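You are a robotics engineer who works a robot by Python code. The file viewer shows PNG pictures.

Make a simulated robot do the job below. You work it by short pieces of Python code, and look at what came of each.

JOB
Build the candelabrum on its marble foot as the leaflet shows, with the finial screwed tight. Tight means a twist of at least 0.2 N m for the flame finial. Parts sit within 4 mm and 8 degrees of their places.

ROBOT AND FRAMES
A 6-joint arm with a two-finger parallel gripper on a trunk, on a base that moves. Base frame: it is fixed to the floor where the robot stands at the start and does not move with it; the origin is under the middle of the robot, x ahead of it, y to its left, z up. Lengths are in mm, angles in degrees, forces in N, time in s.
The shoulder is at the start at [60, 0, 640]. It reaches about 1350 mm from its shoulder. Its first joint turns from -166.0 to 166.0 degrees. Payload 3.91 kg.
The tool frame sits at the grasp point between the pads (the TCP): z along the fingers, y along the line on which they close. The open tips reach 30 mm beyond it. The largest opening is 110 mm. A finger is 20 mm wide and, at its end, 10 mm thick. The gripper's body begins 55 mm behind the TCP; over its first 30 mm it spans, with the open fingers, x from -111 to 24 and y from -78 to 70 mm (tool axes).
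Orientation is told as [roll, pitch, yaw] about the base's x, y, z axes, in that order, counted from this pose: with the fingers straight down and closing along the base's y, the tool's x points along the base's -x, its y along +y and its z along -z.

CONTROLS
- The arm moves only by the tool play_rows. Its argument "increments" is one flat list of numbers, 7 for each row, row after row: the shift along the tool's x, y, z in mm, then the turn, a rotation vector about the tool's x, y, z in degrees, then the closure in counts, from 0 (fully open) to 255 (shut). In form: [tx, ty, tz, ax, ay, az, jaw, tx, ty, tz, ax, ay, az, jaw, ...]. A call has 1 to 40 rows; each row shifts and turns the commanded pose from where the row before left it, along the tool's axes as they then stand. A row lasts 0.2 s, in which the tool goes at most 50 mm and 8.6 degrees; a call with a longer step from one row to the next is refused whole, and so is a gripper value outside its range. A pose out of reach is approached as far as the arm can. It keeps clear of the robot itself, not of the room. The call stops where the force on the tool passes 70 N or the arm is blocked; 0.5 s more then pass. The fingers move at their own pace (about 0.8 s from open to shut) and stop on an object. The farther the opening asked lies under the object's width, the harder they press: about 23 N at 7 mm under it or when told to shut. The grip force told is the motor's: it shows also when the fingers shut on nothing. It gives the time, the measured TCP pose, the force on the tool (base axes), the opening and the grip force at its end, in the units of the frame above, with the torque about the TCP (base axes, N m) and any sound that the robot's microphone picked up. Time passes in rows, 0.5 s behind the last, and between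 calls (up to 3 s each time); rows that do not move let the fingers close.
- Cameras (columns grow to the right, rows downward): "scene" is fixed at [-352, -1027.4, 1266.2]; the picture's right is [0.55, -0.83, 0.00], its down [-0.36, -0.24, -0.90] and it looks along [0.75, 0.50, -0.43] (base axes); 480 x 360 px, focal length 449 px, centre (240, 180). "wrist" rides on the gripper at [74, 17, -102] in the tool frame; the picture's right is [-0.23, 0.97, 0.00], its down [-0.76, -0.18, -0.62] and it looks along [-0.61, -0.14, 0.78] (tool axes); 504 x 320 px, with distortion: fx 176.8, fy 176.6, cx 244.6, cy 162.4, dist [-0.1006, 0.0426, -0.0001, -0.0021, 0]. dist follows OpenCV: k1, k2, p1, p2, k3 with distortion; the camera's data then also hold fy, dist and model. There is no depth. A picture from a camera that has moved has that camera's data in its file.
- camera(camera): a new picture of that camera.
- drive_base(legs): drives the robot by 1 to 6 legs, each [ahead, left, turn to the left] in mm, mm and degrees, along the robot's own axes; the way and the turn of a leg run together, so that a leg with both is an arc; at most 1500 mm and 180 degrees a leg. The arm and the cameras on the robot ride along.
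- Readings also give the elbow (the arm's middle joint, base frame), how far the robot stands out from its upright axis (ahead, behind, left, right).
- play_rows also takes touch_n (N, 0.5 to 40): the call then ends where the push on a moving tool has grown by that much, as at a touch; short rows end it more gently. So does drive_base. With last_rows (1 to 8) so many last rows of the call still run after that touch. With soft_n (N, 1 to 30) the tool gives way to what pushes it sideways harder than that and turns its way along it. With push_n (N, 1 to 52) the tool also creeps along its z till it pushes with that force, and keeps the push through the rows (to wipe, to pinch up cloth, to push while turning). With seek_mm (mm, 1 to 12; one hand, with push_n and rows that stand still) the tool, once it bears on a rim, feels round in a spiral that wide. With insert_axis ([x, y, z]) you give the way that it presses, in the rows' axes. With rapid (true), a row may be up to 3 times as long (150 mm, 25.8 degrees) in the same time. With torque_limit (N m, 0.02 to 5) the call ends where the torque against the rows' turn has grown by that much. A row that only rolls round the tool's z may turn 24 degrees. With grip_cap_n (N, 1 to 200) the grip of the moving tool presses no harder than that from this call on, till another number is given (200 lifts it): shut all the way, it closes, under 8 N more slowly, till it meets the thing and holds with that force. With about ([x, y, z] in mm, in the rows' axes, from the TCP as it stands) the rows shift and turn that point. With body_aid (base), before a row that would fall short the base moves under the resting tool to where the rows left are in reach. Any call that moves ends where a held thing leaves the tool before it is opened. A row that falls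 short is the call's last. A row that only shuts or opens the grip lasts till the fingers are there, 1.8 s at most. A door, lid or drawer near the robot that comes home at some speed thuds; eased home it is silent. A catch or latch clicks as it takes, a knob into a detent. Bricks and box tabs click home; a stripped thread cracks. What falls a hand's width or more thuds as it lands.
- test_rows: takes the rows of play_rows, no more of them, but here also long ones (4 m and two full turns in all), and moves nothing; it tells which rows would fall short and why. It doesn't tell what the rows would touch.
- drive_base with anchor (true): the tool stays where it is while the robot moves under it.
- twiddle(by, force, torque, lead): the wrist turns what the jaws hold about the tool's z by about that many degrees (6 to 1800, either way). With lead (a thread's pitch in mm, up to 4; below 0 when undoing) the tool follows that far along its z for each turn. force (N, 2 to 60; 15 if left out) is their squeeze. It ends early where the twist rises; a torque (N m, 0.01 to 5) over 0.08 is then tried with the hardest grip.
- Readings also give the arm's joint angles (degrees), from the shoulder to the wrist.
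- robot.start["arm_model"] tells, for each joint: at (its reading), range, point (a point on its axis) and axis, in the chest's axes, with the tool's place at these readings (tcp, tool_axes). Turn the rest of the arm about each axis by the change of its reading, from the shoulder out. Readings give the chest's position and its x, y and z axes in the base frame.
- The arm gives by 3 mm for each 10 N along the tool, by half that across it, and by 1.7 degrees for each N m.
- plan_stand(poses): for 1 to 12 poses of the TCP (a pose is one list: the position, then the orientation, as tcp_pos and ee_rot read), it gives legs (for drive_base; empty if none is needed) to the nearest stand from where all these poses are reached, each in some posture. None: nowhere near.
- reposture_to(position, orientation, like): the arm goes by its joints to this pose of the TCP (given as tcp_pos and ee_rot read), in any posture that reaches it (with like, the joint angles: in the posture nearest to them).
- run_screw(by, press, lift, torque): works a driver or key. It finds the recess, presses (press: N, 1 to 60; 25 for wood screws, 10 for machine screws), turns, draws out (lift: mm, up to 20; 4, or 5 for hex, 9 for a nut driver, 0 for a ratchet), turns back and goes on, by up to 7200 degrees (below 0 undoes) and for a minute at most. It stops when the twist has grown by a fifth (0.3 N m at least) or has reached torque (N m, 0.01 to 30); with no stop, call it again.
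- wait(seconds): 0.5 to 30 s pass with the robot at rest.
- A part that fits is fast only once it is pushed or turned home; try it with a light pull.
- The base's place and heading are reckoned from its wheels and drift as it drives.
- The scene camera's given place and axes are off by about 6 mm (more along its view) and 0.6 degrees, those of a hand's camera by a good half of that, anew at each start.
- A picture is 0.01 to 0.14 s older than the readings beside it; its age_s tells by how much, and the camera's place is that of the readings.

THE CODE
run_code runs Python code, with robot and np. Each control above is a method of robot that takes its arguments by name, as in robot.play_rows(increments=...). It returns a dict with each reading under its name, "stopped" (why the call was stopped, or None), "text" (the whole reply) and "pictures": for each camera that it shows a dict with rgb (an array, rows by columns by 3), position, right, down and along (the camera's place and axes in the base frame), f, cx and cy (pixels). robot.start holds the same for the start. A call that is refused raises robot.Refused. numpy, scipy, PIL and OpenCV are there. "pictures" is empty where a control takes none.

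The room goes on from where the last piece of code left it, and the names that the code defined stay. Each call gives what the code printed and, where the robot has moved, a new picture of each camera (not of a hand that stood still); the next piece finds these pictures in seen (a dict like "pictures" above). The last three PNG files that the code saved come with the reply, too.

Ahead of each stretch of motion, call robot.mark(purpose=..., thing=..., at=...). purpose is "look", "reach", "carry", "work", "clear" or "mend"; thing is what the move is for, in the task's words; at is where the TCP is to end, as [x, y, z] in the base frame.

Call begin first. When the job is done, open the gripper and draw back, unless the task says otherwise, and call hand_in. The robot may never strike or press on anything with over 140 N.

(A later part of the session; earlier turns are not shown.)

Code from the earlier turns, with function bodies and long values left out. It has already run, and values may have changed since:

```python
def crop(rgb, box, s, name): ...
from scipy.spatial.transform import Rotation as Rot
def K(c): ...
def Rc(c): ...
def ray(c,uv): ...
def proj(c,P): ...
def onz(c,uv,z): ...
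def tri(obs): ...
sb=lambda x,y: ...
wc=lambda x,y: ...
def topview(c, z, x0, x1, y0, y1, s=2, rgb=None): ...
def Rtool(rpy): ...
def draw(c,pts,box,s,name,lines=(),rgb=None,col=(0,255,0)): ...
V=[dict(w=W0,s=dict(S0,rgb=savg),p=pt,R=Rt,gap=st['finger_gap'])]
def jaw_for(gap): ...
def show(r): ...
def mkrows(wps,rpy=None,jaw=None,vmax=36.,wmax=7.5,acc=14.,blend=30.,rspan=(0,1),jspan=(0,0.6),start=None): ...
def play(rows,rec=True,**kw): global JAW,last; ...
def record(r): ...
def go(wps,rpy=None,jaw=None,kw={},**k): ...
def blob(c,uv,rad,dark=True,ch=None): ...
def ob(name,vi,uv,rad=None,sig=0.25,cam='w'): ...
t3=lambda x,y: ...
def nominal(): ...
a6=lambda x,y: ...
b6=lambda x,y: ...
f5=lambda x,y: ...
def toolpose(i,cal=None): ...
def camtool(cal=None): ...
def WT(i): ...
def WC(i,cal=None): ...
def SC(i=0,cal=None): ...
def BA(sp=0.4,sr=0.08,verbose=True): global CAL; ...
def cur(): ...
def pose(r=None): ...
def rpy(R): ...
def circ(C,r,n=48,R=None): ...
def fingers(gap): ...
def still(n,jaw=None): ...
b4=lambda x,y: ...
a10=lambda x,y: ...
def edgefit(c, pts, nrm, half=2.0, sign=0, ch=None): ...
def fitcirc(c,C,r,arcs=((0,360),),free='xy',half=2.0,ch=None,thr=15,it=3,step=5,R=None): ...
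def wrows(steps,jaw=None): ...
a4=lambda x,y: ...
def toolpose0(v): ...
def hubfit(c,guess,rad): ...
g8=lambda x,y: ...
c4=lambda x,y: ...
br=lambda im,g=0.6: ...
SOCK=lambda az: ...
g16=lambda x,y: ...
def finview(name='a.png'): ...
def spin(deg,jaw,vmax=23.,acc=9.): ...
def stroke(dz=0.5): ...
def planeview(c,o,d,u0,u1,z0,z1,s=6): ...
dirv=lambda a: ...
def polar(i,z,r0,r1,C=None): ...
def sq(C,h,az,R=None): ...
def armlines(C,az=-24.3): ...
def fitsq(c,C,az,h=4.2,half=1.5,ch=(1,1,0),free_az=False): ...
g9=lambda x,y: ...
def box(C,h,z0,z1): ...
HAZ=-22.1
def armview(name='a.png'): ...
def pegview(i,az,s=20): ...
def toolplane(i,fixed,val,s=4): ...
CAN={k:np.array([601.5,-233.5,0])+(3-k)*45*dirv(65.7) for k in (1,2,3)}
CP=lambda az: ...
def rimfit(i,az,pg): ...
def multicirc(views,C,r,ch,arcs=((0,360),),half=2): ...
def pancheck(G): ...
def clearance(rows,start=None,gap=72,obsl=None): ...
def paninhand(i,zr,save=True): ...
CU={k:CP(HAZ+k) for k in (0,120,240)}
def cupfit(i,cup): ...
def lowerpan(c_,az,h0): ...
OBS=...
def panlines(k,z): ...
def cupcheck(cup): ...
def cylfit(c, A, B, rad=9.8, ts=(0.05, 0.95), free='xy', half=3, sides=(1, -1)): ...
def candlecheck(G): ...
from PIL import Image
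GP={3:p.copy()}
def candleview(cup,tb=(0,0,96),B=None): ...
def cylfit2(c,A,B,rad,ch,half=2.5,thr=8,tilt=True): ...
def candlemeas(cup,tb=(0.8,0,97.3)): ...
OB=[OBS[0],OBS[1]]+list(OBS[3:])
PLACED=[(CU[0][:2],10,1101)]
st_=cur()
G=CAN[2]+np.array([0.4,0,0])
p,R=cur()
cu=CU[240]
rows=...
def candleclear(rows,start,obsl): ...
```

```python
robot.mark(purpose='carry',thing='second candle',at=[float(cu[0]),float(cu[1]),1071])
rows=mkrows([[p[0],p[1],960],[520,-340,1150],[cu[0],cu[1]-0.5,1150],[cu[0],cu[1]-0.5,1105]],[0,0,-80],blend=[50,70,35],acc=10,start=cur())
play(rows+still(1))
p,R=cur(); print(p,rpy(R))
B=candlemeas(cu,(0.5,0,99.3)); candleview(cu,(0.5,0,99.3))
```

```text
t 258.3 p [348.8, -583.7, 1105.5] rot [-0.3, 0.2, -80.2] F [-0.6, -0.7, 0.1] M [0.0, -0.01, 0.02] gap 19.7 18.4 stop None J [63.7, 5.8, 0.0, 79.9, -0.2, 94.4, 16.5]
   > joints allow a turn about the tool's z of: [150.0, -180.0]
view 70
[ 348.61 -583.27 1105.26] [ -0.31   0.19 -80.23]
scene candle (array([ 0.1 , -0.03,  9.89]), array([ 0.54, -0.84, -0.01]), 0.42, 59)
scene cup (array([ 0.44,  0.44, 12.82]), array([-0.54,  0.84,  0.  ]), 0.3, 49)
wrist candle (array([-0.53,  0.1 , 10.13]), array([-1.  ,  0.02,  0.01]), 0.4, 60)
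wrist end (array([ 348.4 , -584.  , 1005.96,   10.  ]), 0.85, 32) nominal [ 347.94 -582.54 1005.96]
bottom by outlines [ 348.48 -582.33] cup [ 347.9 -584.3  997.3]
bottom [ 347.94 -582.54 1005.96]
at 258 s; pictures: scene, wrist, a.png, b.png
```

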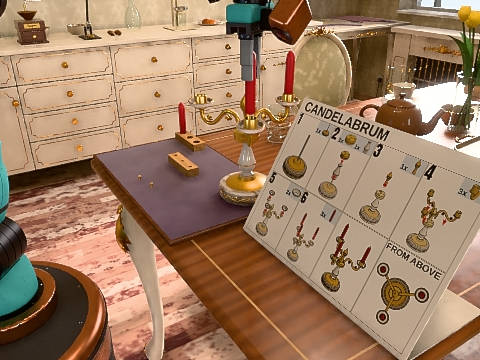

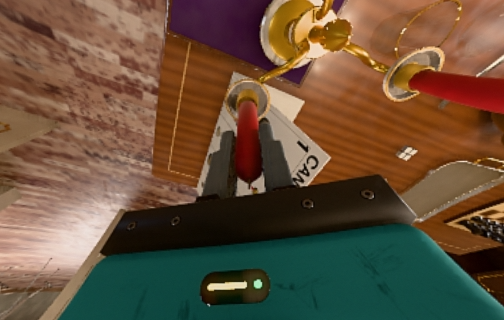

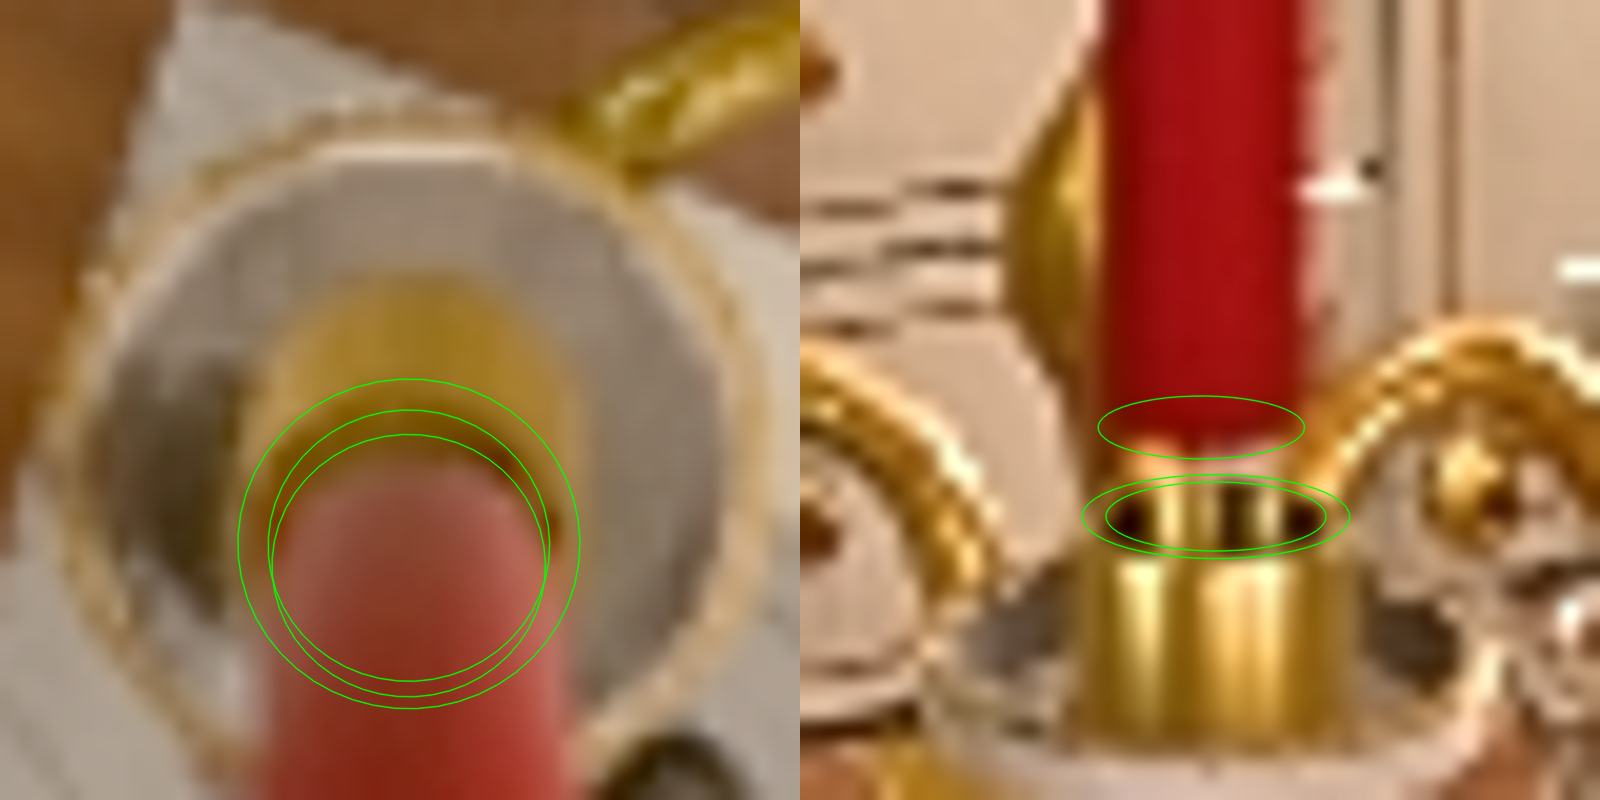

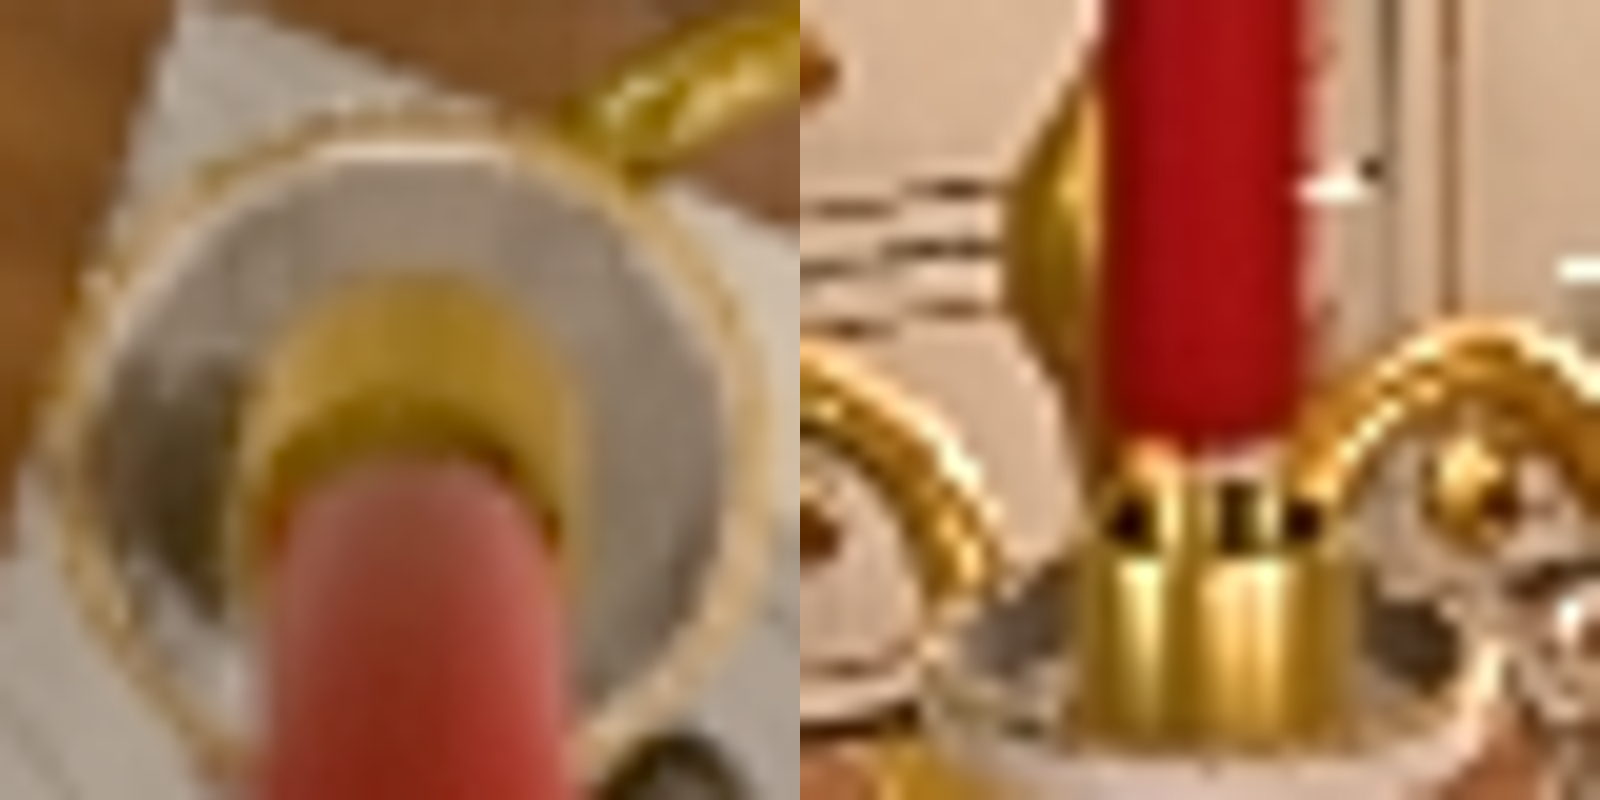

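```python
play(wrows([[-0.2,-0.8,-3],[-0.2,-0.5,-3],[0,0,-4],[0,0,-4],[0.1,0.1,-4],[0.1,0.1,-4],[0.1,0.1,-4],[0,0,-3]]+[[0,0,-2]]*5),touch_n=3.5)
p,R=cur(); print(p,rpy(R)); candleview(cu,(0.4,0,99.3))
```

```text
t 261.4 p [349.1, -585.1, 1071.0] rot [-0.4, 0.2, -80.2] F [-0.3, 0.2, 1.3] M [-0.03, 0.0, 0.01] gap 19.7 18.5 stop stopped in row 13: the force on the tool changed by as much as was asked; the commanded pose now lies on the row's line, as far along as the tool got J [63.7, 5.4, 0.0, 83.8, -0.3, 90.8, 16.5]
   > joints allow a turn about the tool's z of: [150.0, -180.0]
   > stopped in row 13: the force on the tool changed by as much as was asked; the commanded pose now lies on the row's line, as far along as the tool got
view 71
[ 348.88 -584.61 1070.69] [ -0.42   0.16 -80.22]
bottom [ 348.04 -584.07  971.4 ]
at 261 s; pictures: scene, wrist, a.png, b.png
```

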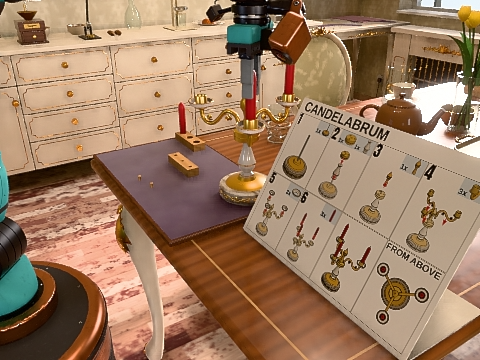

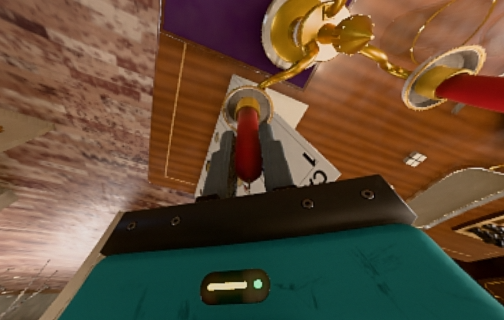

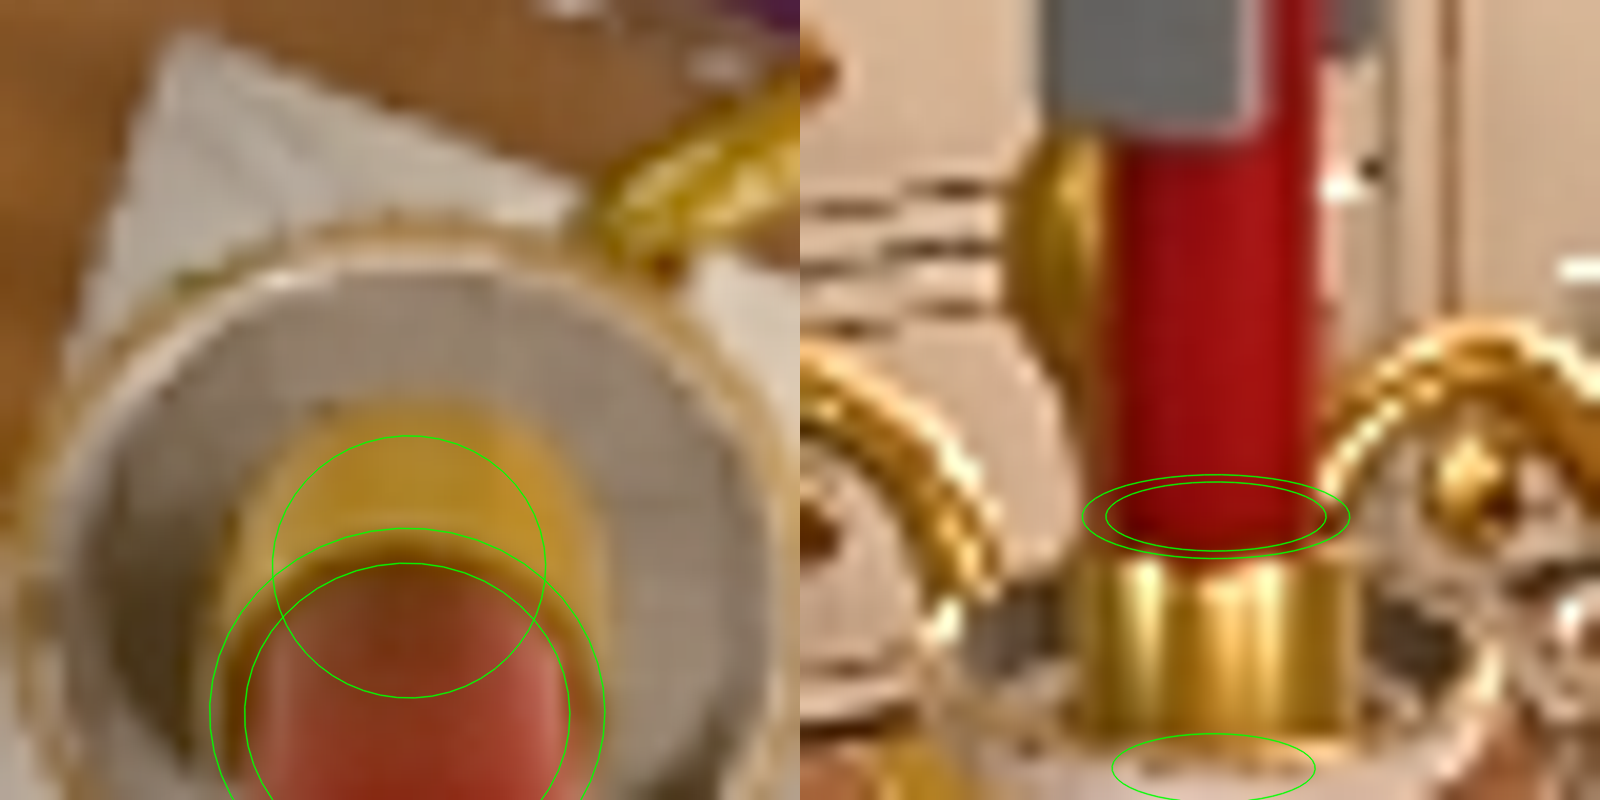

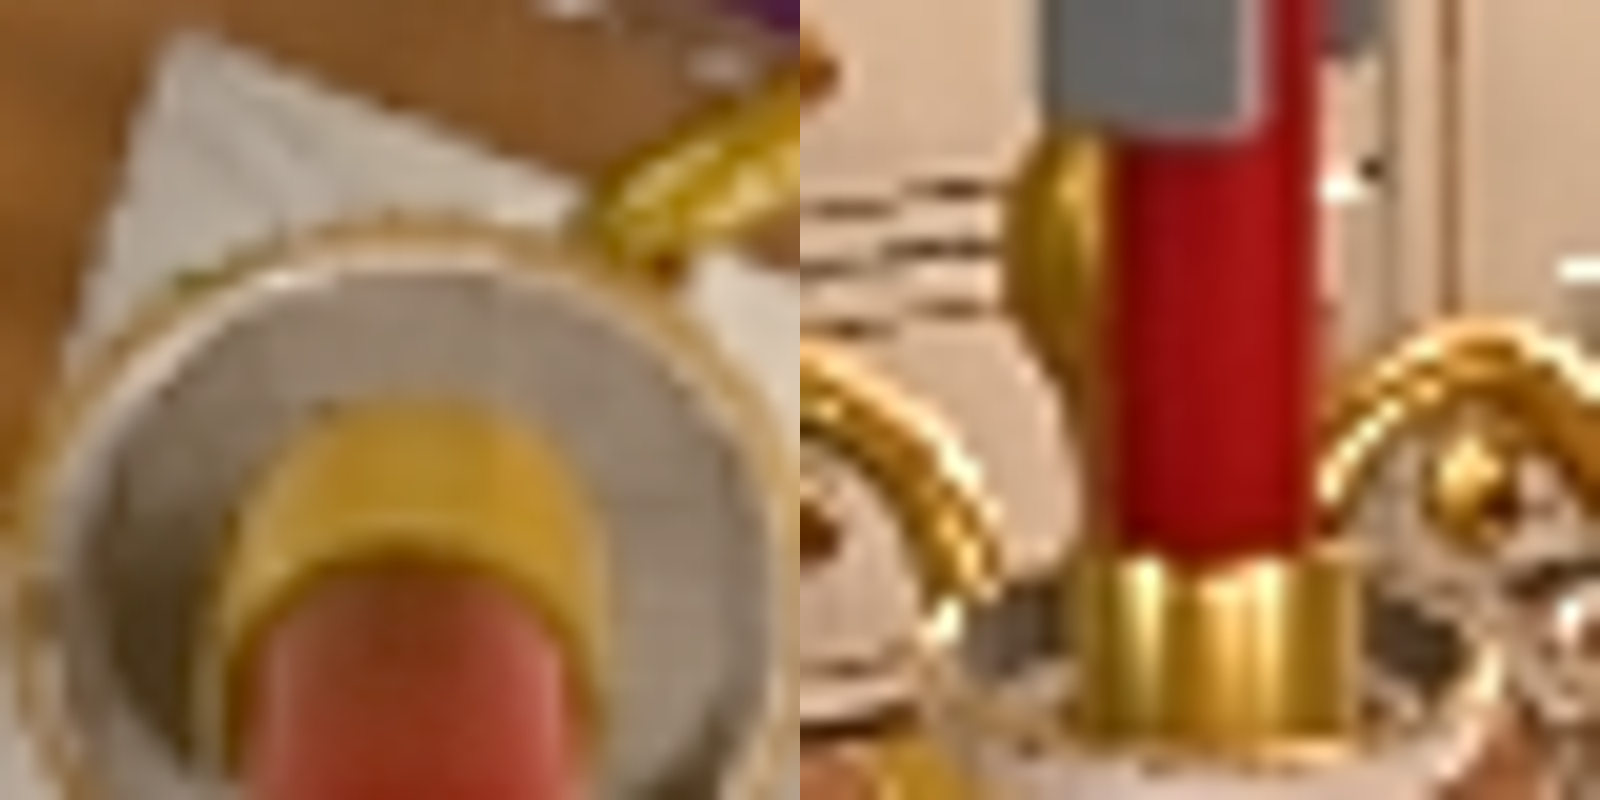

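```python
PLACED=[(CU[0][:2]+3*dirv(HAZ)[:2],12,1101),(CU[240][:2],10,1101)]
st_=cur();p=st_[0]
G=CAN[1]+np.array([1.0,0,0])
rows=mkrows([[p[0],p[1],1162],[500,-360,1135],[G[0],G[1],1020],[G[0],G[1],918]],[0,0,-80],blend=[30,60,60],start=st_)
cl=clearance(rows,start=st_,gap=40,obsl=[OBS[0]]+list(OBS[3:])+PLACED); print(len(rows),cl)
assert min(cl)>=8
robot.mark(purpose='clear',thing='second candle',at=[float(p[0]),float(p[1]),1145])
play(still(1,jaw_for(40)),rec=False)
robot.mark(purpose='reach',thing='third candle',at=[float(G[0]),float(G[1]),868])
play(mkrows([[p[0],p[1],1162],[500,-360,1135],[G[0],G[1],1020],[G[0],G[1],918]],[0,0,-80],blend=[30,60,60],start=st_)+still(1))
print(cur()[0],rpy(cur()[1]))
C=candlecheck(G)
Image.fromarray(V[-1]['s']['rgb']).crop((160,30,330,220)).resize((1020,1140),Image.BICUBIC).save('s.png')
```

```text
23 [9, 9, 14, 29, 36, 58, 88, 92, 99, 99, 103, 112, 122, 138, 144, 145, 129, 108, 85, 55, 24, 10, 9]
t 262.0 p [348.0, -582.5, 1070.8] rot [-0.2, -0.3, -80.2] F [0.4, -1.0, 0.0] M [-0.02, -0.02, -0.01] gap 40.4 0.0 stop None J [63.7, 5.2, 0.0, 84.2, -0.2, 90.3, 16.5]
   > mean force: [0.06, -0.19, 0.12]
   > joints allow a turn about the tool's z of: [150.0, -180.0]
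t 267.1 p [639.5, -150.6, 920.4] rot [0.2, -0.1, -79.8] F [0.2, -1.2, 0.0] M [-0.02, -0.03, 0.03] gap 40.4 0.0 stop None J [14.6, 0.8, 0.0, 105.0, 0.0, 73.8, 65.2]
   > joints allow a turn about the tool's z of: [100.0, -230.0]
view 72
[ 639.68 -150.7   919.85] [  0.21  -0.15 -79.84]
(array([ 639.43, -151.47,  790.  ]), array([ 639.01, -151.47,  876.  ]), np.float64(9.28), 0.67, 59)
foot (array([ 639.79, -151.79,  790.  ,    9.8 ]), 0.46, 32)
at 267 s; pictures: scene, wrist, a.png, s.png
```

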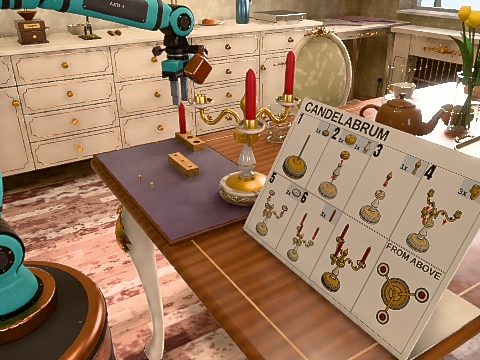

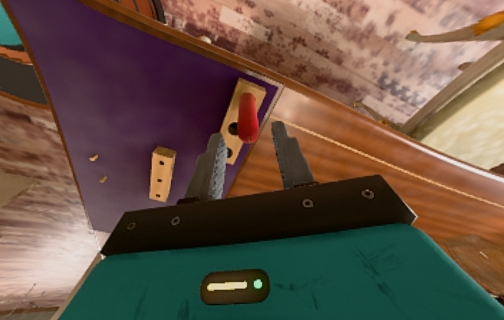

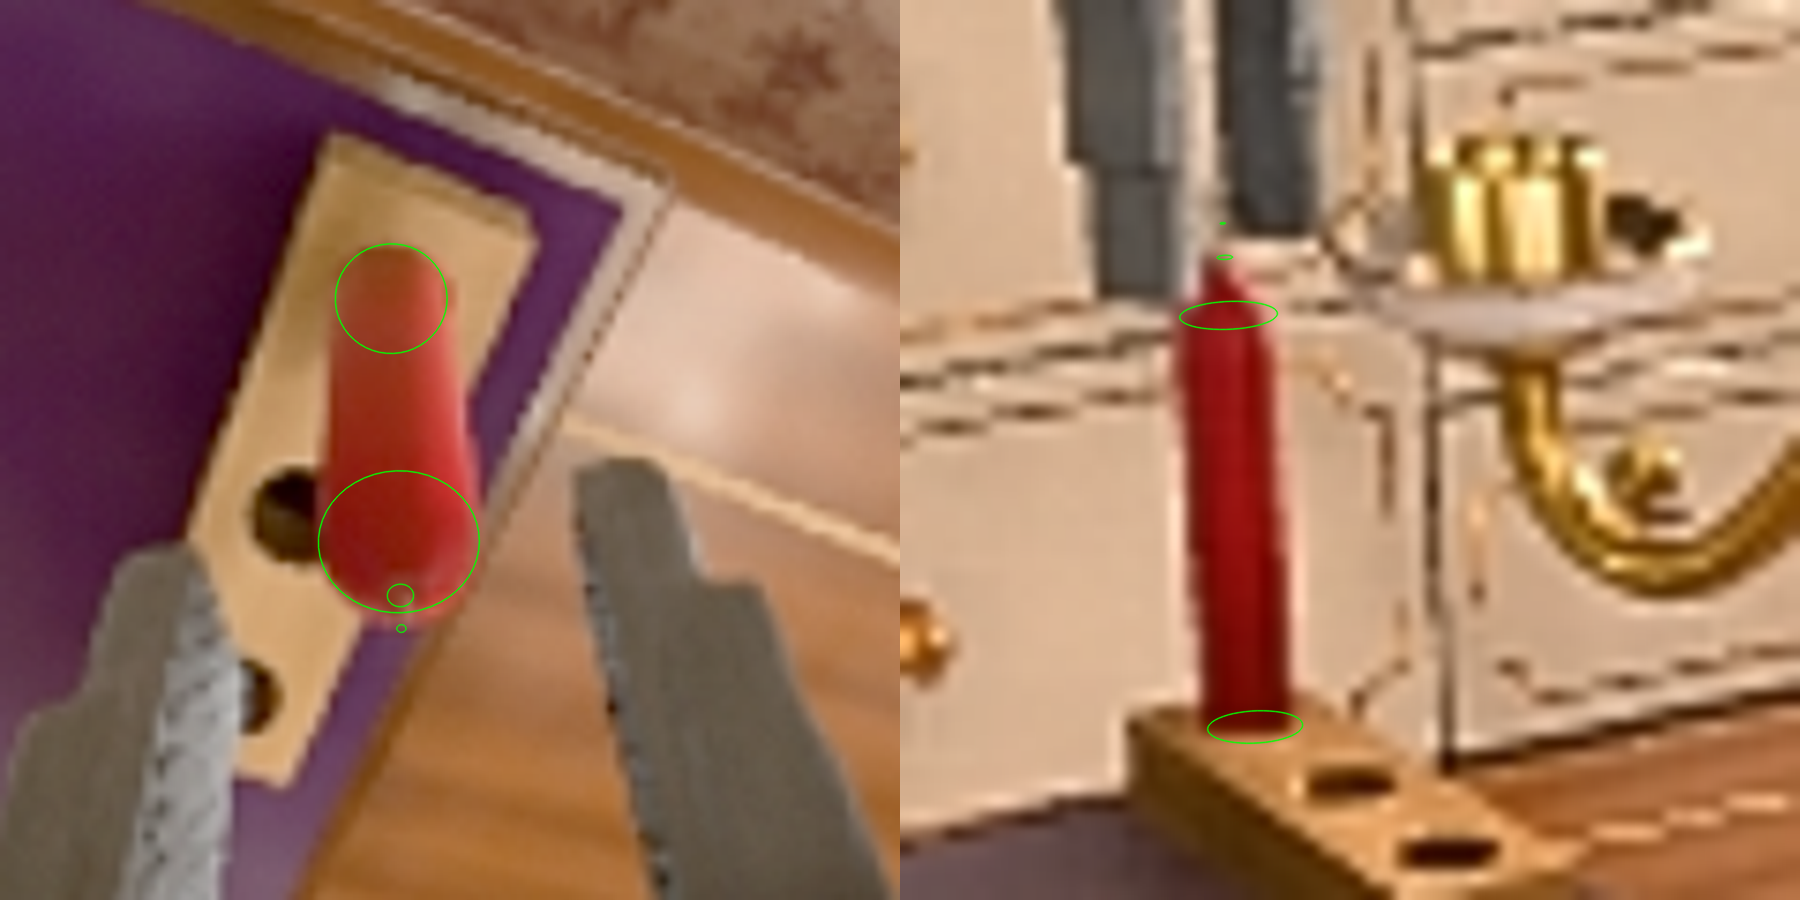

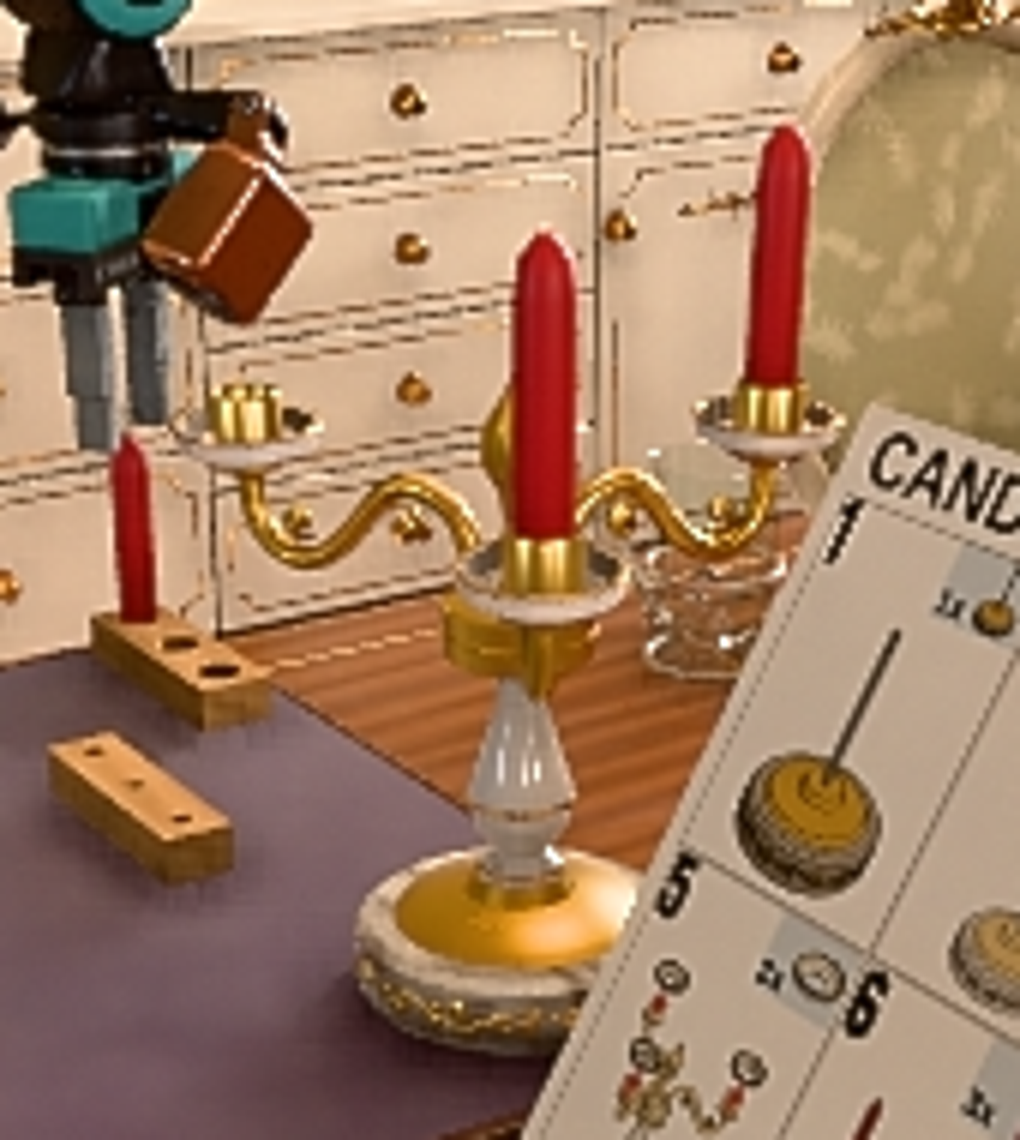

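```python
rows=mkrows([[639.2,-151.3,868]],[0,0,-80],vmax=16,acc=8,start=cur())
r=play(rows+still(1)+still(1,255),grip_cap_n=20)
p,R=cur(); print(p,rpy(R)); GP[1]=p.copy()
assert 18.5<r['finger_gap']<21 and not r['stopped']
cu=CU[120]; TZ=p[2]-769.9
rows=mkrows([[p[0],p[1],960],[520,-290,1135],[cu[0],cu[1]-0.5,1138],[cu[0],cu[1]-0.5,1006+TZ]],[0,0,-80],blend=[50,70,28],acc=10,start=cur())
cl=clearance(rows,start=cur(),gap=20,obsl=list(OBS[3:])+PLACED); print(len(rows),cl); print(candleclear(rows,cur(),list(OBS[3:])+PLACED))
assert min(cl)>30
t=robot.test_rows(increments=[float(x) for r in rows for x in r])['text']; print(t); assert t.startswith('every')
robot.mark(purpose='carry',thing='third candle',at=[float(cu[0]),float(cu[1]),1070])
play(rows+still(1))
p,R=cur(); print(p,rpy(R))
B=candlemeas(cu,(0.3,0,TZ)); candleview(cu,(0.3,0,TZ))
```

```text
t 269.7 p [638.2, -150.3, 867.7] rot [-0.1, 0.2, -80.3] F [0.2, 0.5, 1.0] M [-0.03, -0.01, -0.05] gap 19.8 18.0 stop None J [14.7, 2.1, 0.0, 109.2, 0.1, 68.6, 65.6]
   > mean force: [-0.08, -0.12, -0.17]
   > joints allow a turn about the tool's z of: [100.0, -230.0]
view 73
[ 638.52 -151.24  867.47] [ -0.1    0.12 -80.28]
18 [175, 175, 175, 170, 158, 144, 134, 132, 137, 149, 148, 134, 120, 109, 105, 83, 71, 67]
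[302, 302, 302, 297, 281, 258, 233, 208, 184, 158, 131, 103, 74, 48, 37, 24, 9, 4]
every row is in reach
t 273.8 p [429.0, -399.7, 1103.1] rot [0.2, -0.1, -79.8] F [0.6, -0.2, -0.8] M [-0.01, 0.02, -0.02] gap 19.8 18.5 stop None J [47.5, -4.9, 0.0, 91.9, 0.1, 92.6, 32.3]
   > joints allow a turn about the tool's z of: [140.0, -200.0]
view 74
[ 427.94 -399.98 1102.44] [  0.25  -0.14 -79.87]
scene candle (array([0.37, 0.16, 9.7 ]), array([ 0.63, -0.78,  0.  ]), 0.13, 60)
scene cup (array([ 1.67,  1.66, 13.13]), array([-0.63,  0.78,  0.  ]), 0.19, 60)
wrist candle (array([-0.03, -0.26,  9.88]), array([-1.  ,  0.02, -0.  ]), 0.4, 60)
wrist end (array([ 428.69, -401.73, 1004.87,   10.  ]), 0.25, 32) nominal [ 428.35 -399.85 1004.87]
bottom by outlines [ 428.37 -400.31] cup [ 427.3 -398.3  997.3]
bottom [ 428.35 -399.85 1004.87]
at 274 s; pictures: scene, wrist, a.png, b.png
```

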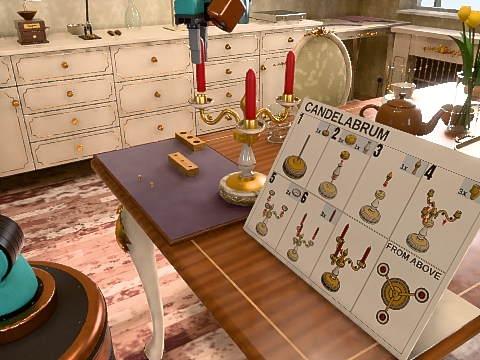

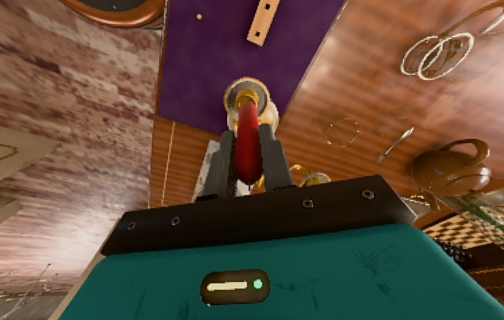

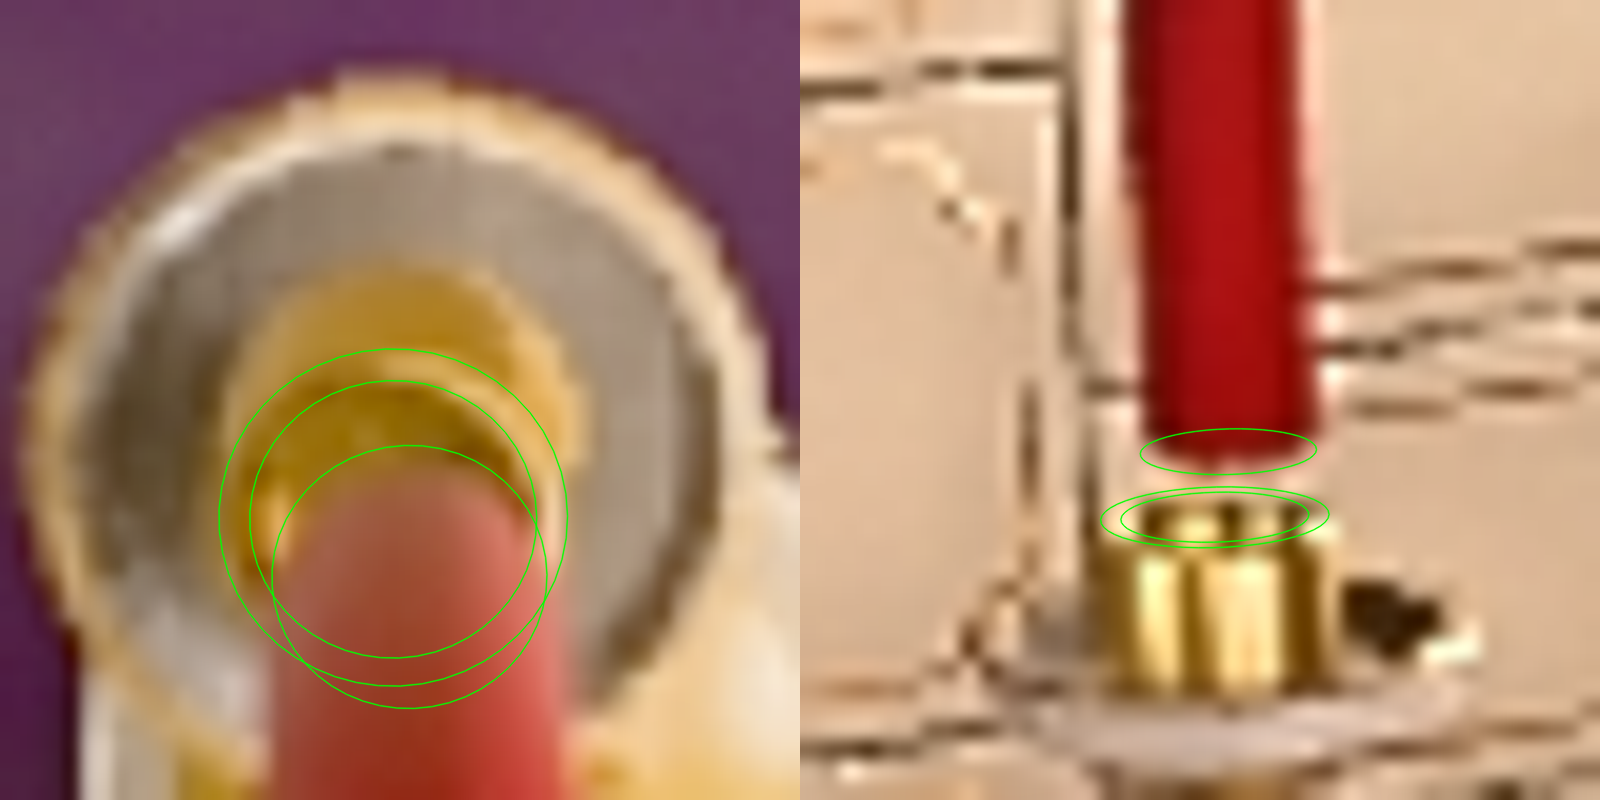

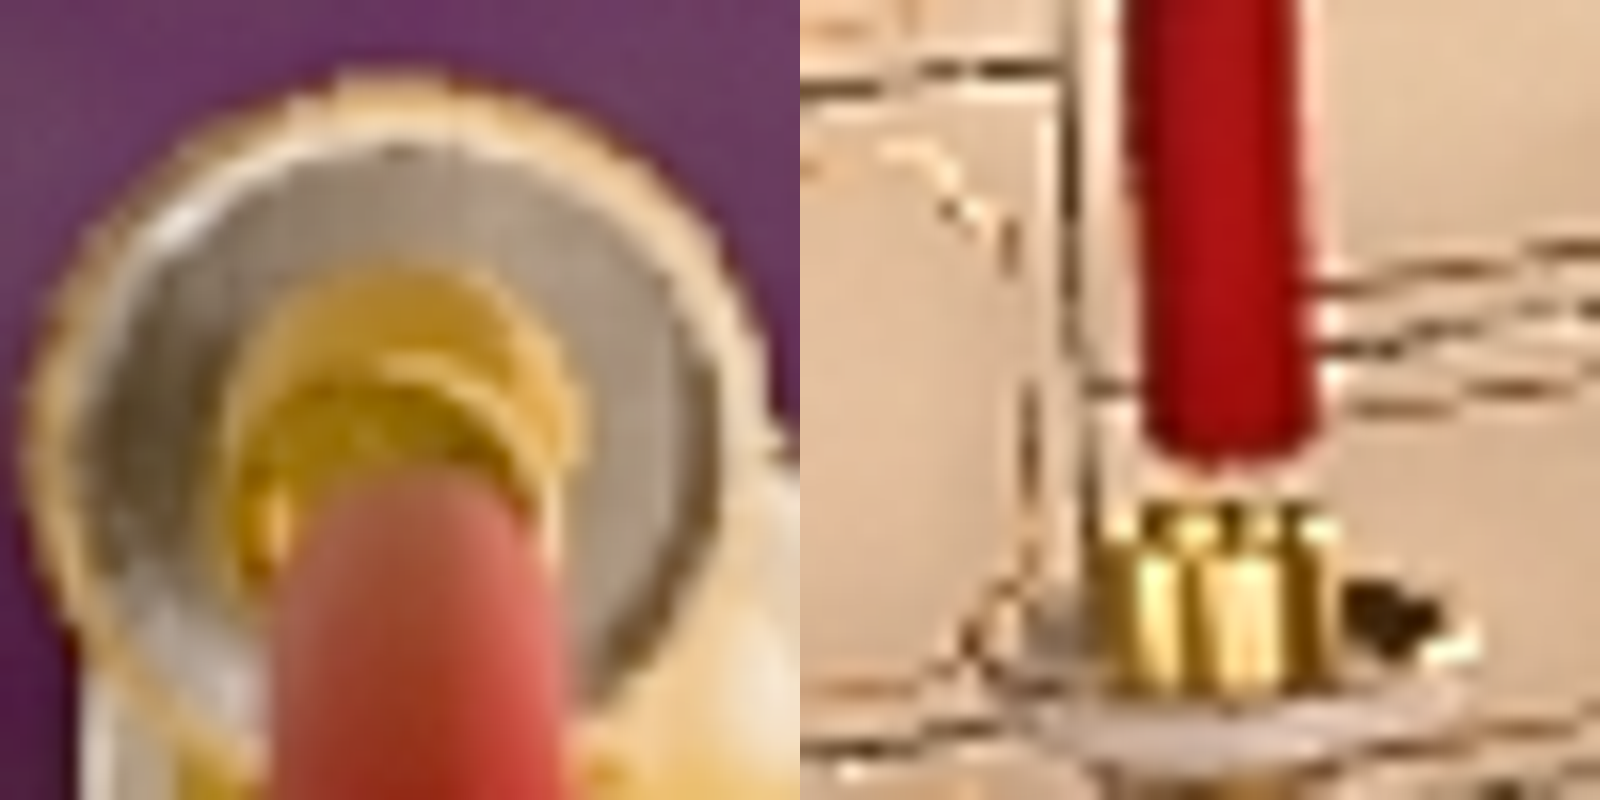

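```python
play(wrows([[-0.6,1.1,-2.5],[-0.4,0.7,-2.5],[0,0,-4],[0,0,-4],[0,-0.1,-4],[0,-0.1,-4],[0,-0.1,-4],[0,0,-3]]+[[0,0,-2]]*6),touch_n=3.5)
p,R=cur(); print(p,rpy(R)); candleview(cu,(0.3,0,TZ))
```

```text
t 277.0 p [426.1, -397.7, 1069.3] rot [0.2, -0.2, -79.8] F [-0.4, -1.1, 1.2] M [-0.02, 0.0, -0.02] gap 19.8 18.4 stop stopped in row 14: the force on the tool changed by as much as was asked; the commanded pose now lies on the row's line, as far along as the tool got J [47.4, -5.5, 0.0, 95.9, 0.1, 89.1, 32.3]
   > joints allow a turn about the tool's z of: [140.0, -200.0]
   > stopped in row 14: the force on the tool changed by as much as was asked; the commanded pose now lies on the row's line, as far along as the tool got
view 75
[ 426.03 -397.8  1069.88] [  0.21  -0.27 -79.79]
bottom [ 426.42 -397.9   972.31]
at 277 s; pictures: scene, wrist, a.png, b.png
```

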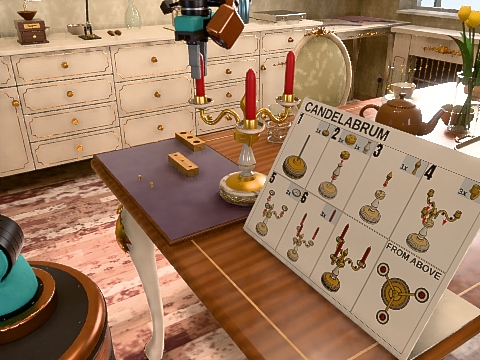

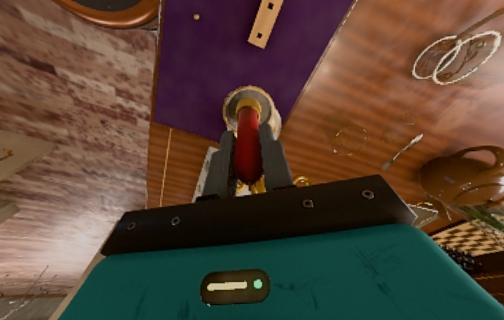

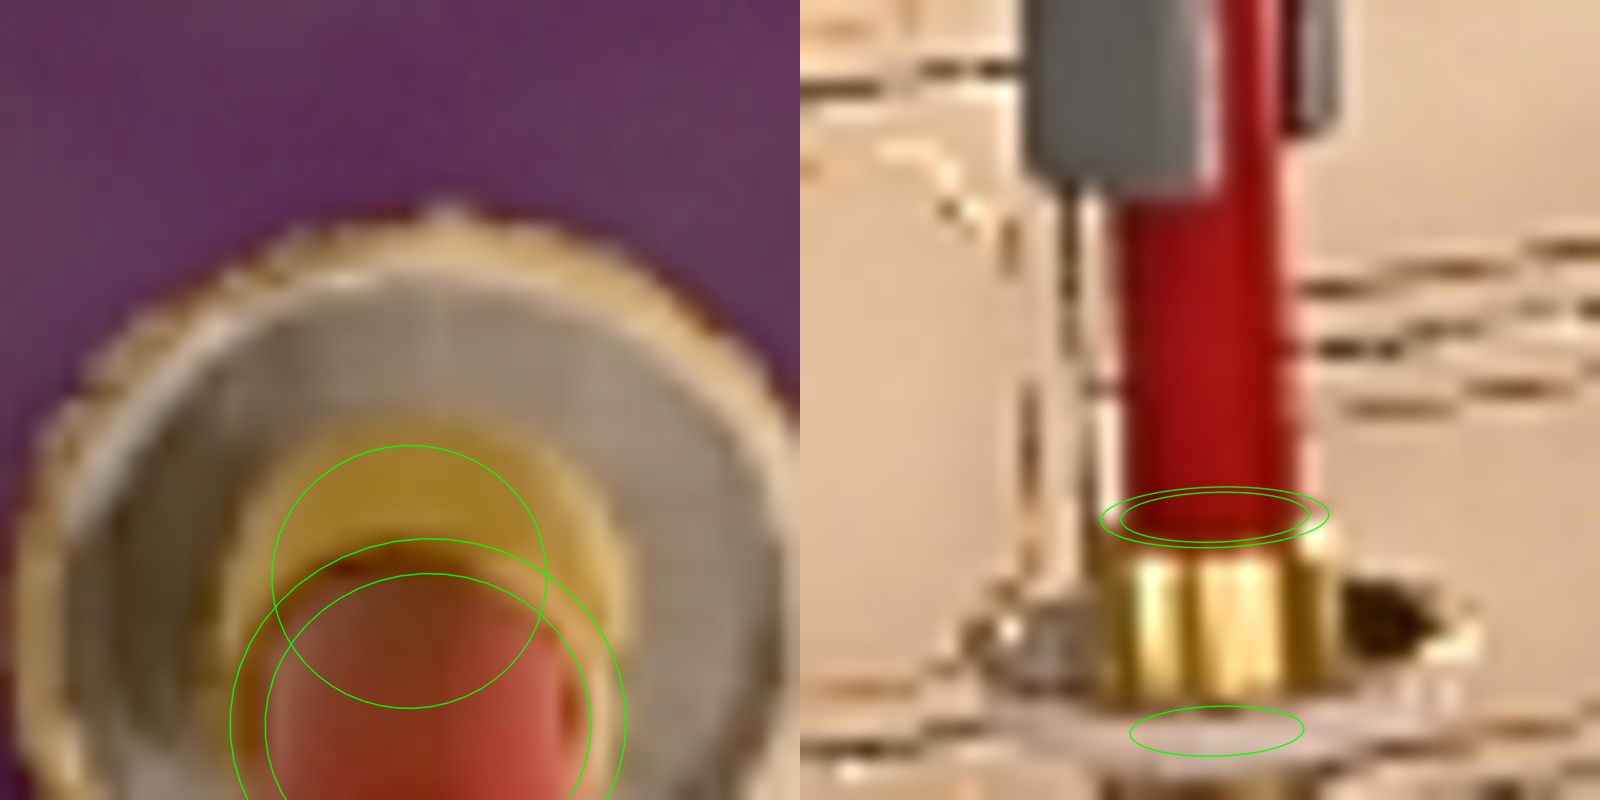

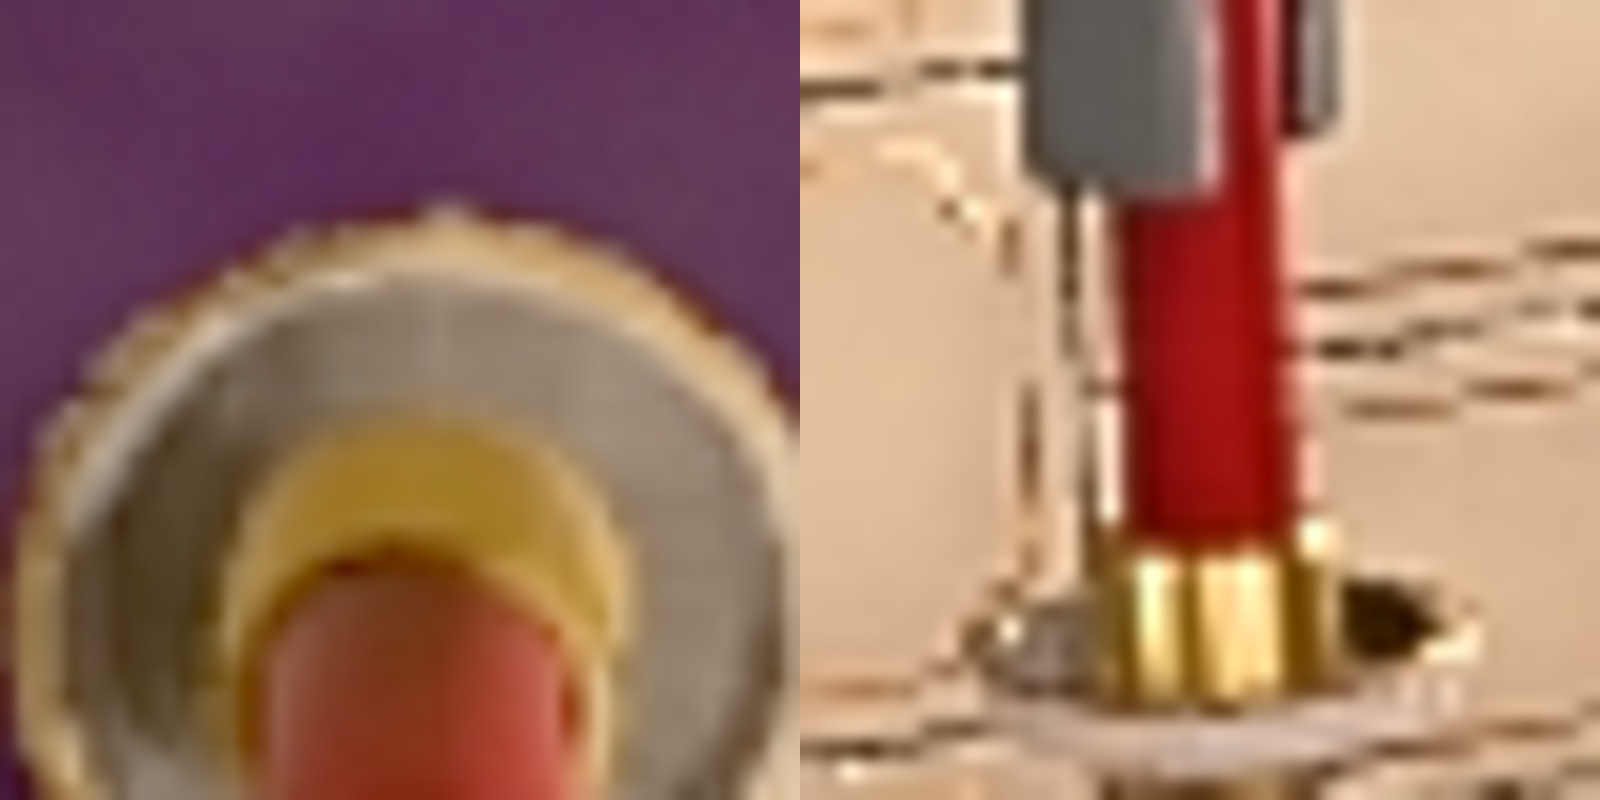

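```python
PLACED=PLACED[:2]+[(CU[120][:2],10,1101)]
st_=cur();p=st_[0]
robot.mark(purpose='clear',thing='candelabrum',at=[410,-330,1260])
play(still(1,jaw_for(42)),rec=False)
rows=mkrows([[p[0],p[1],1175],[410,-330,1260]],[0,0,-80],jaw=0,jspan=(0.1,1),blend=30,start=st_)
print(clearance(rows,start=st_,gap=42,obsl=list(OBS[3:])+PLACED))
play(rows+still(1))
Image.fromarray(V[-1]['s']['rgb']).crop((160,30,330,220)).resize((1020,1140),Image.BICUBIC).save('s.png')
Image.fromarray(V[-1]['w']['rgb']).crop((160,70,360,210)).resize((1400,980),Image.BICUBIC).save('w.png')
a=np.asarray(robot.start['pictures']['scene']['rgb'],dtype=np.uint8); b=V[-1]['s']['rgb']
Image.fromarray(np.hstack([a,b])).resize((1920,720),Image.BICUBIC).save('c.png')
```

```text
t 277.7 p [426.8, -397.7, 1069.0] rot [0.2, -0.1, -79.8] F [-0.5, 0.1, 0.4] M [0.0, 0.01, 0.02] gap 41.8 0.1 stop None J [47.5, -5.5, 0.0, 95.9, 0.1, 89.1, 32.3]
   > mean force: [0.17, 0.07, 0.45]
   > joints allow a turn about the tool's z of: [140.0, -200.0]
[10, 10, 11, 34, 61, 88, 117, 135, 142]
t 281.9 p [409.9, -329.1, 1260.3] rot [-0.1, 0.1, -79.9] F [-0.3, -0.1, -0.6] M [0.0, 0.02, -0.03] gap 41.6 0.0 stop None J [43.4, -6.3, 0.0, 76.2, 0.0, 110.2, 36.4]
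   > joints allow a turn about the tool's z of: [110.0, -180.0]
view 76
at 282 s; pictures: scene, wrist, s.png, w.png, c.png
```

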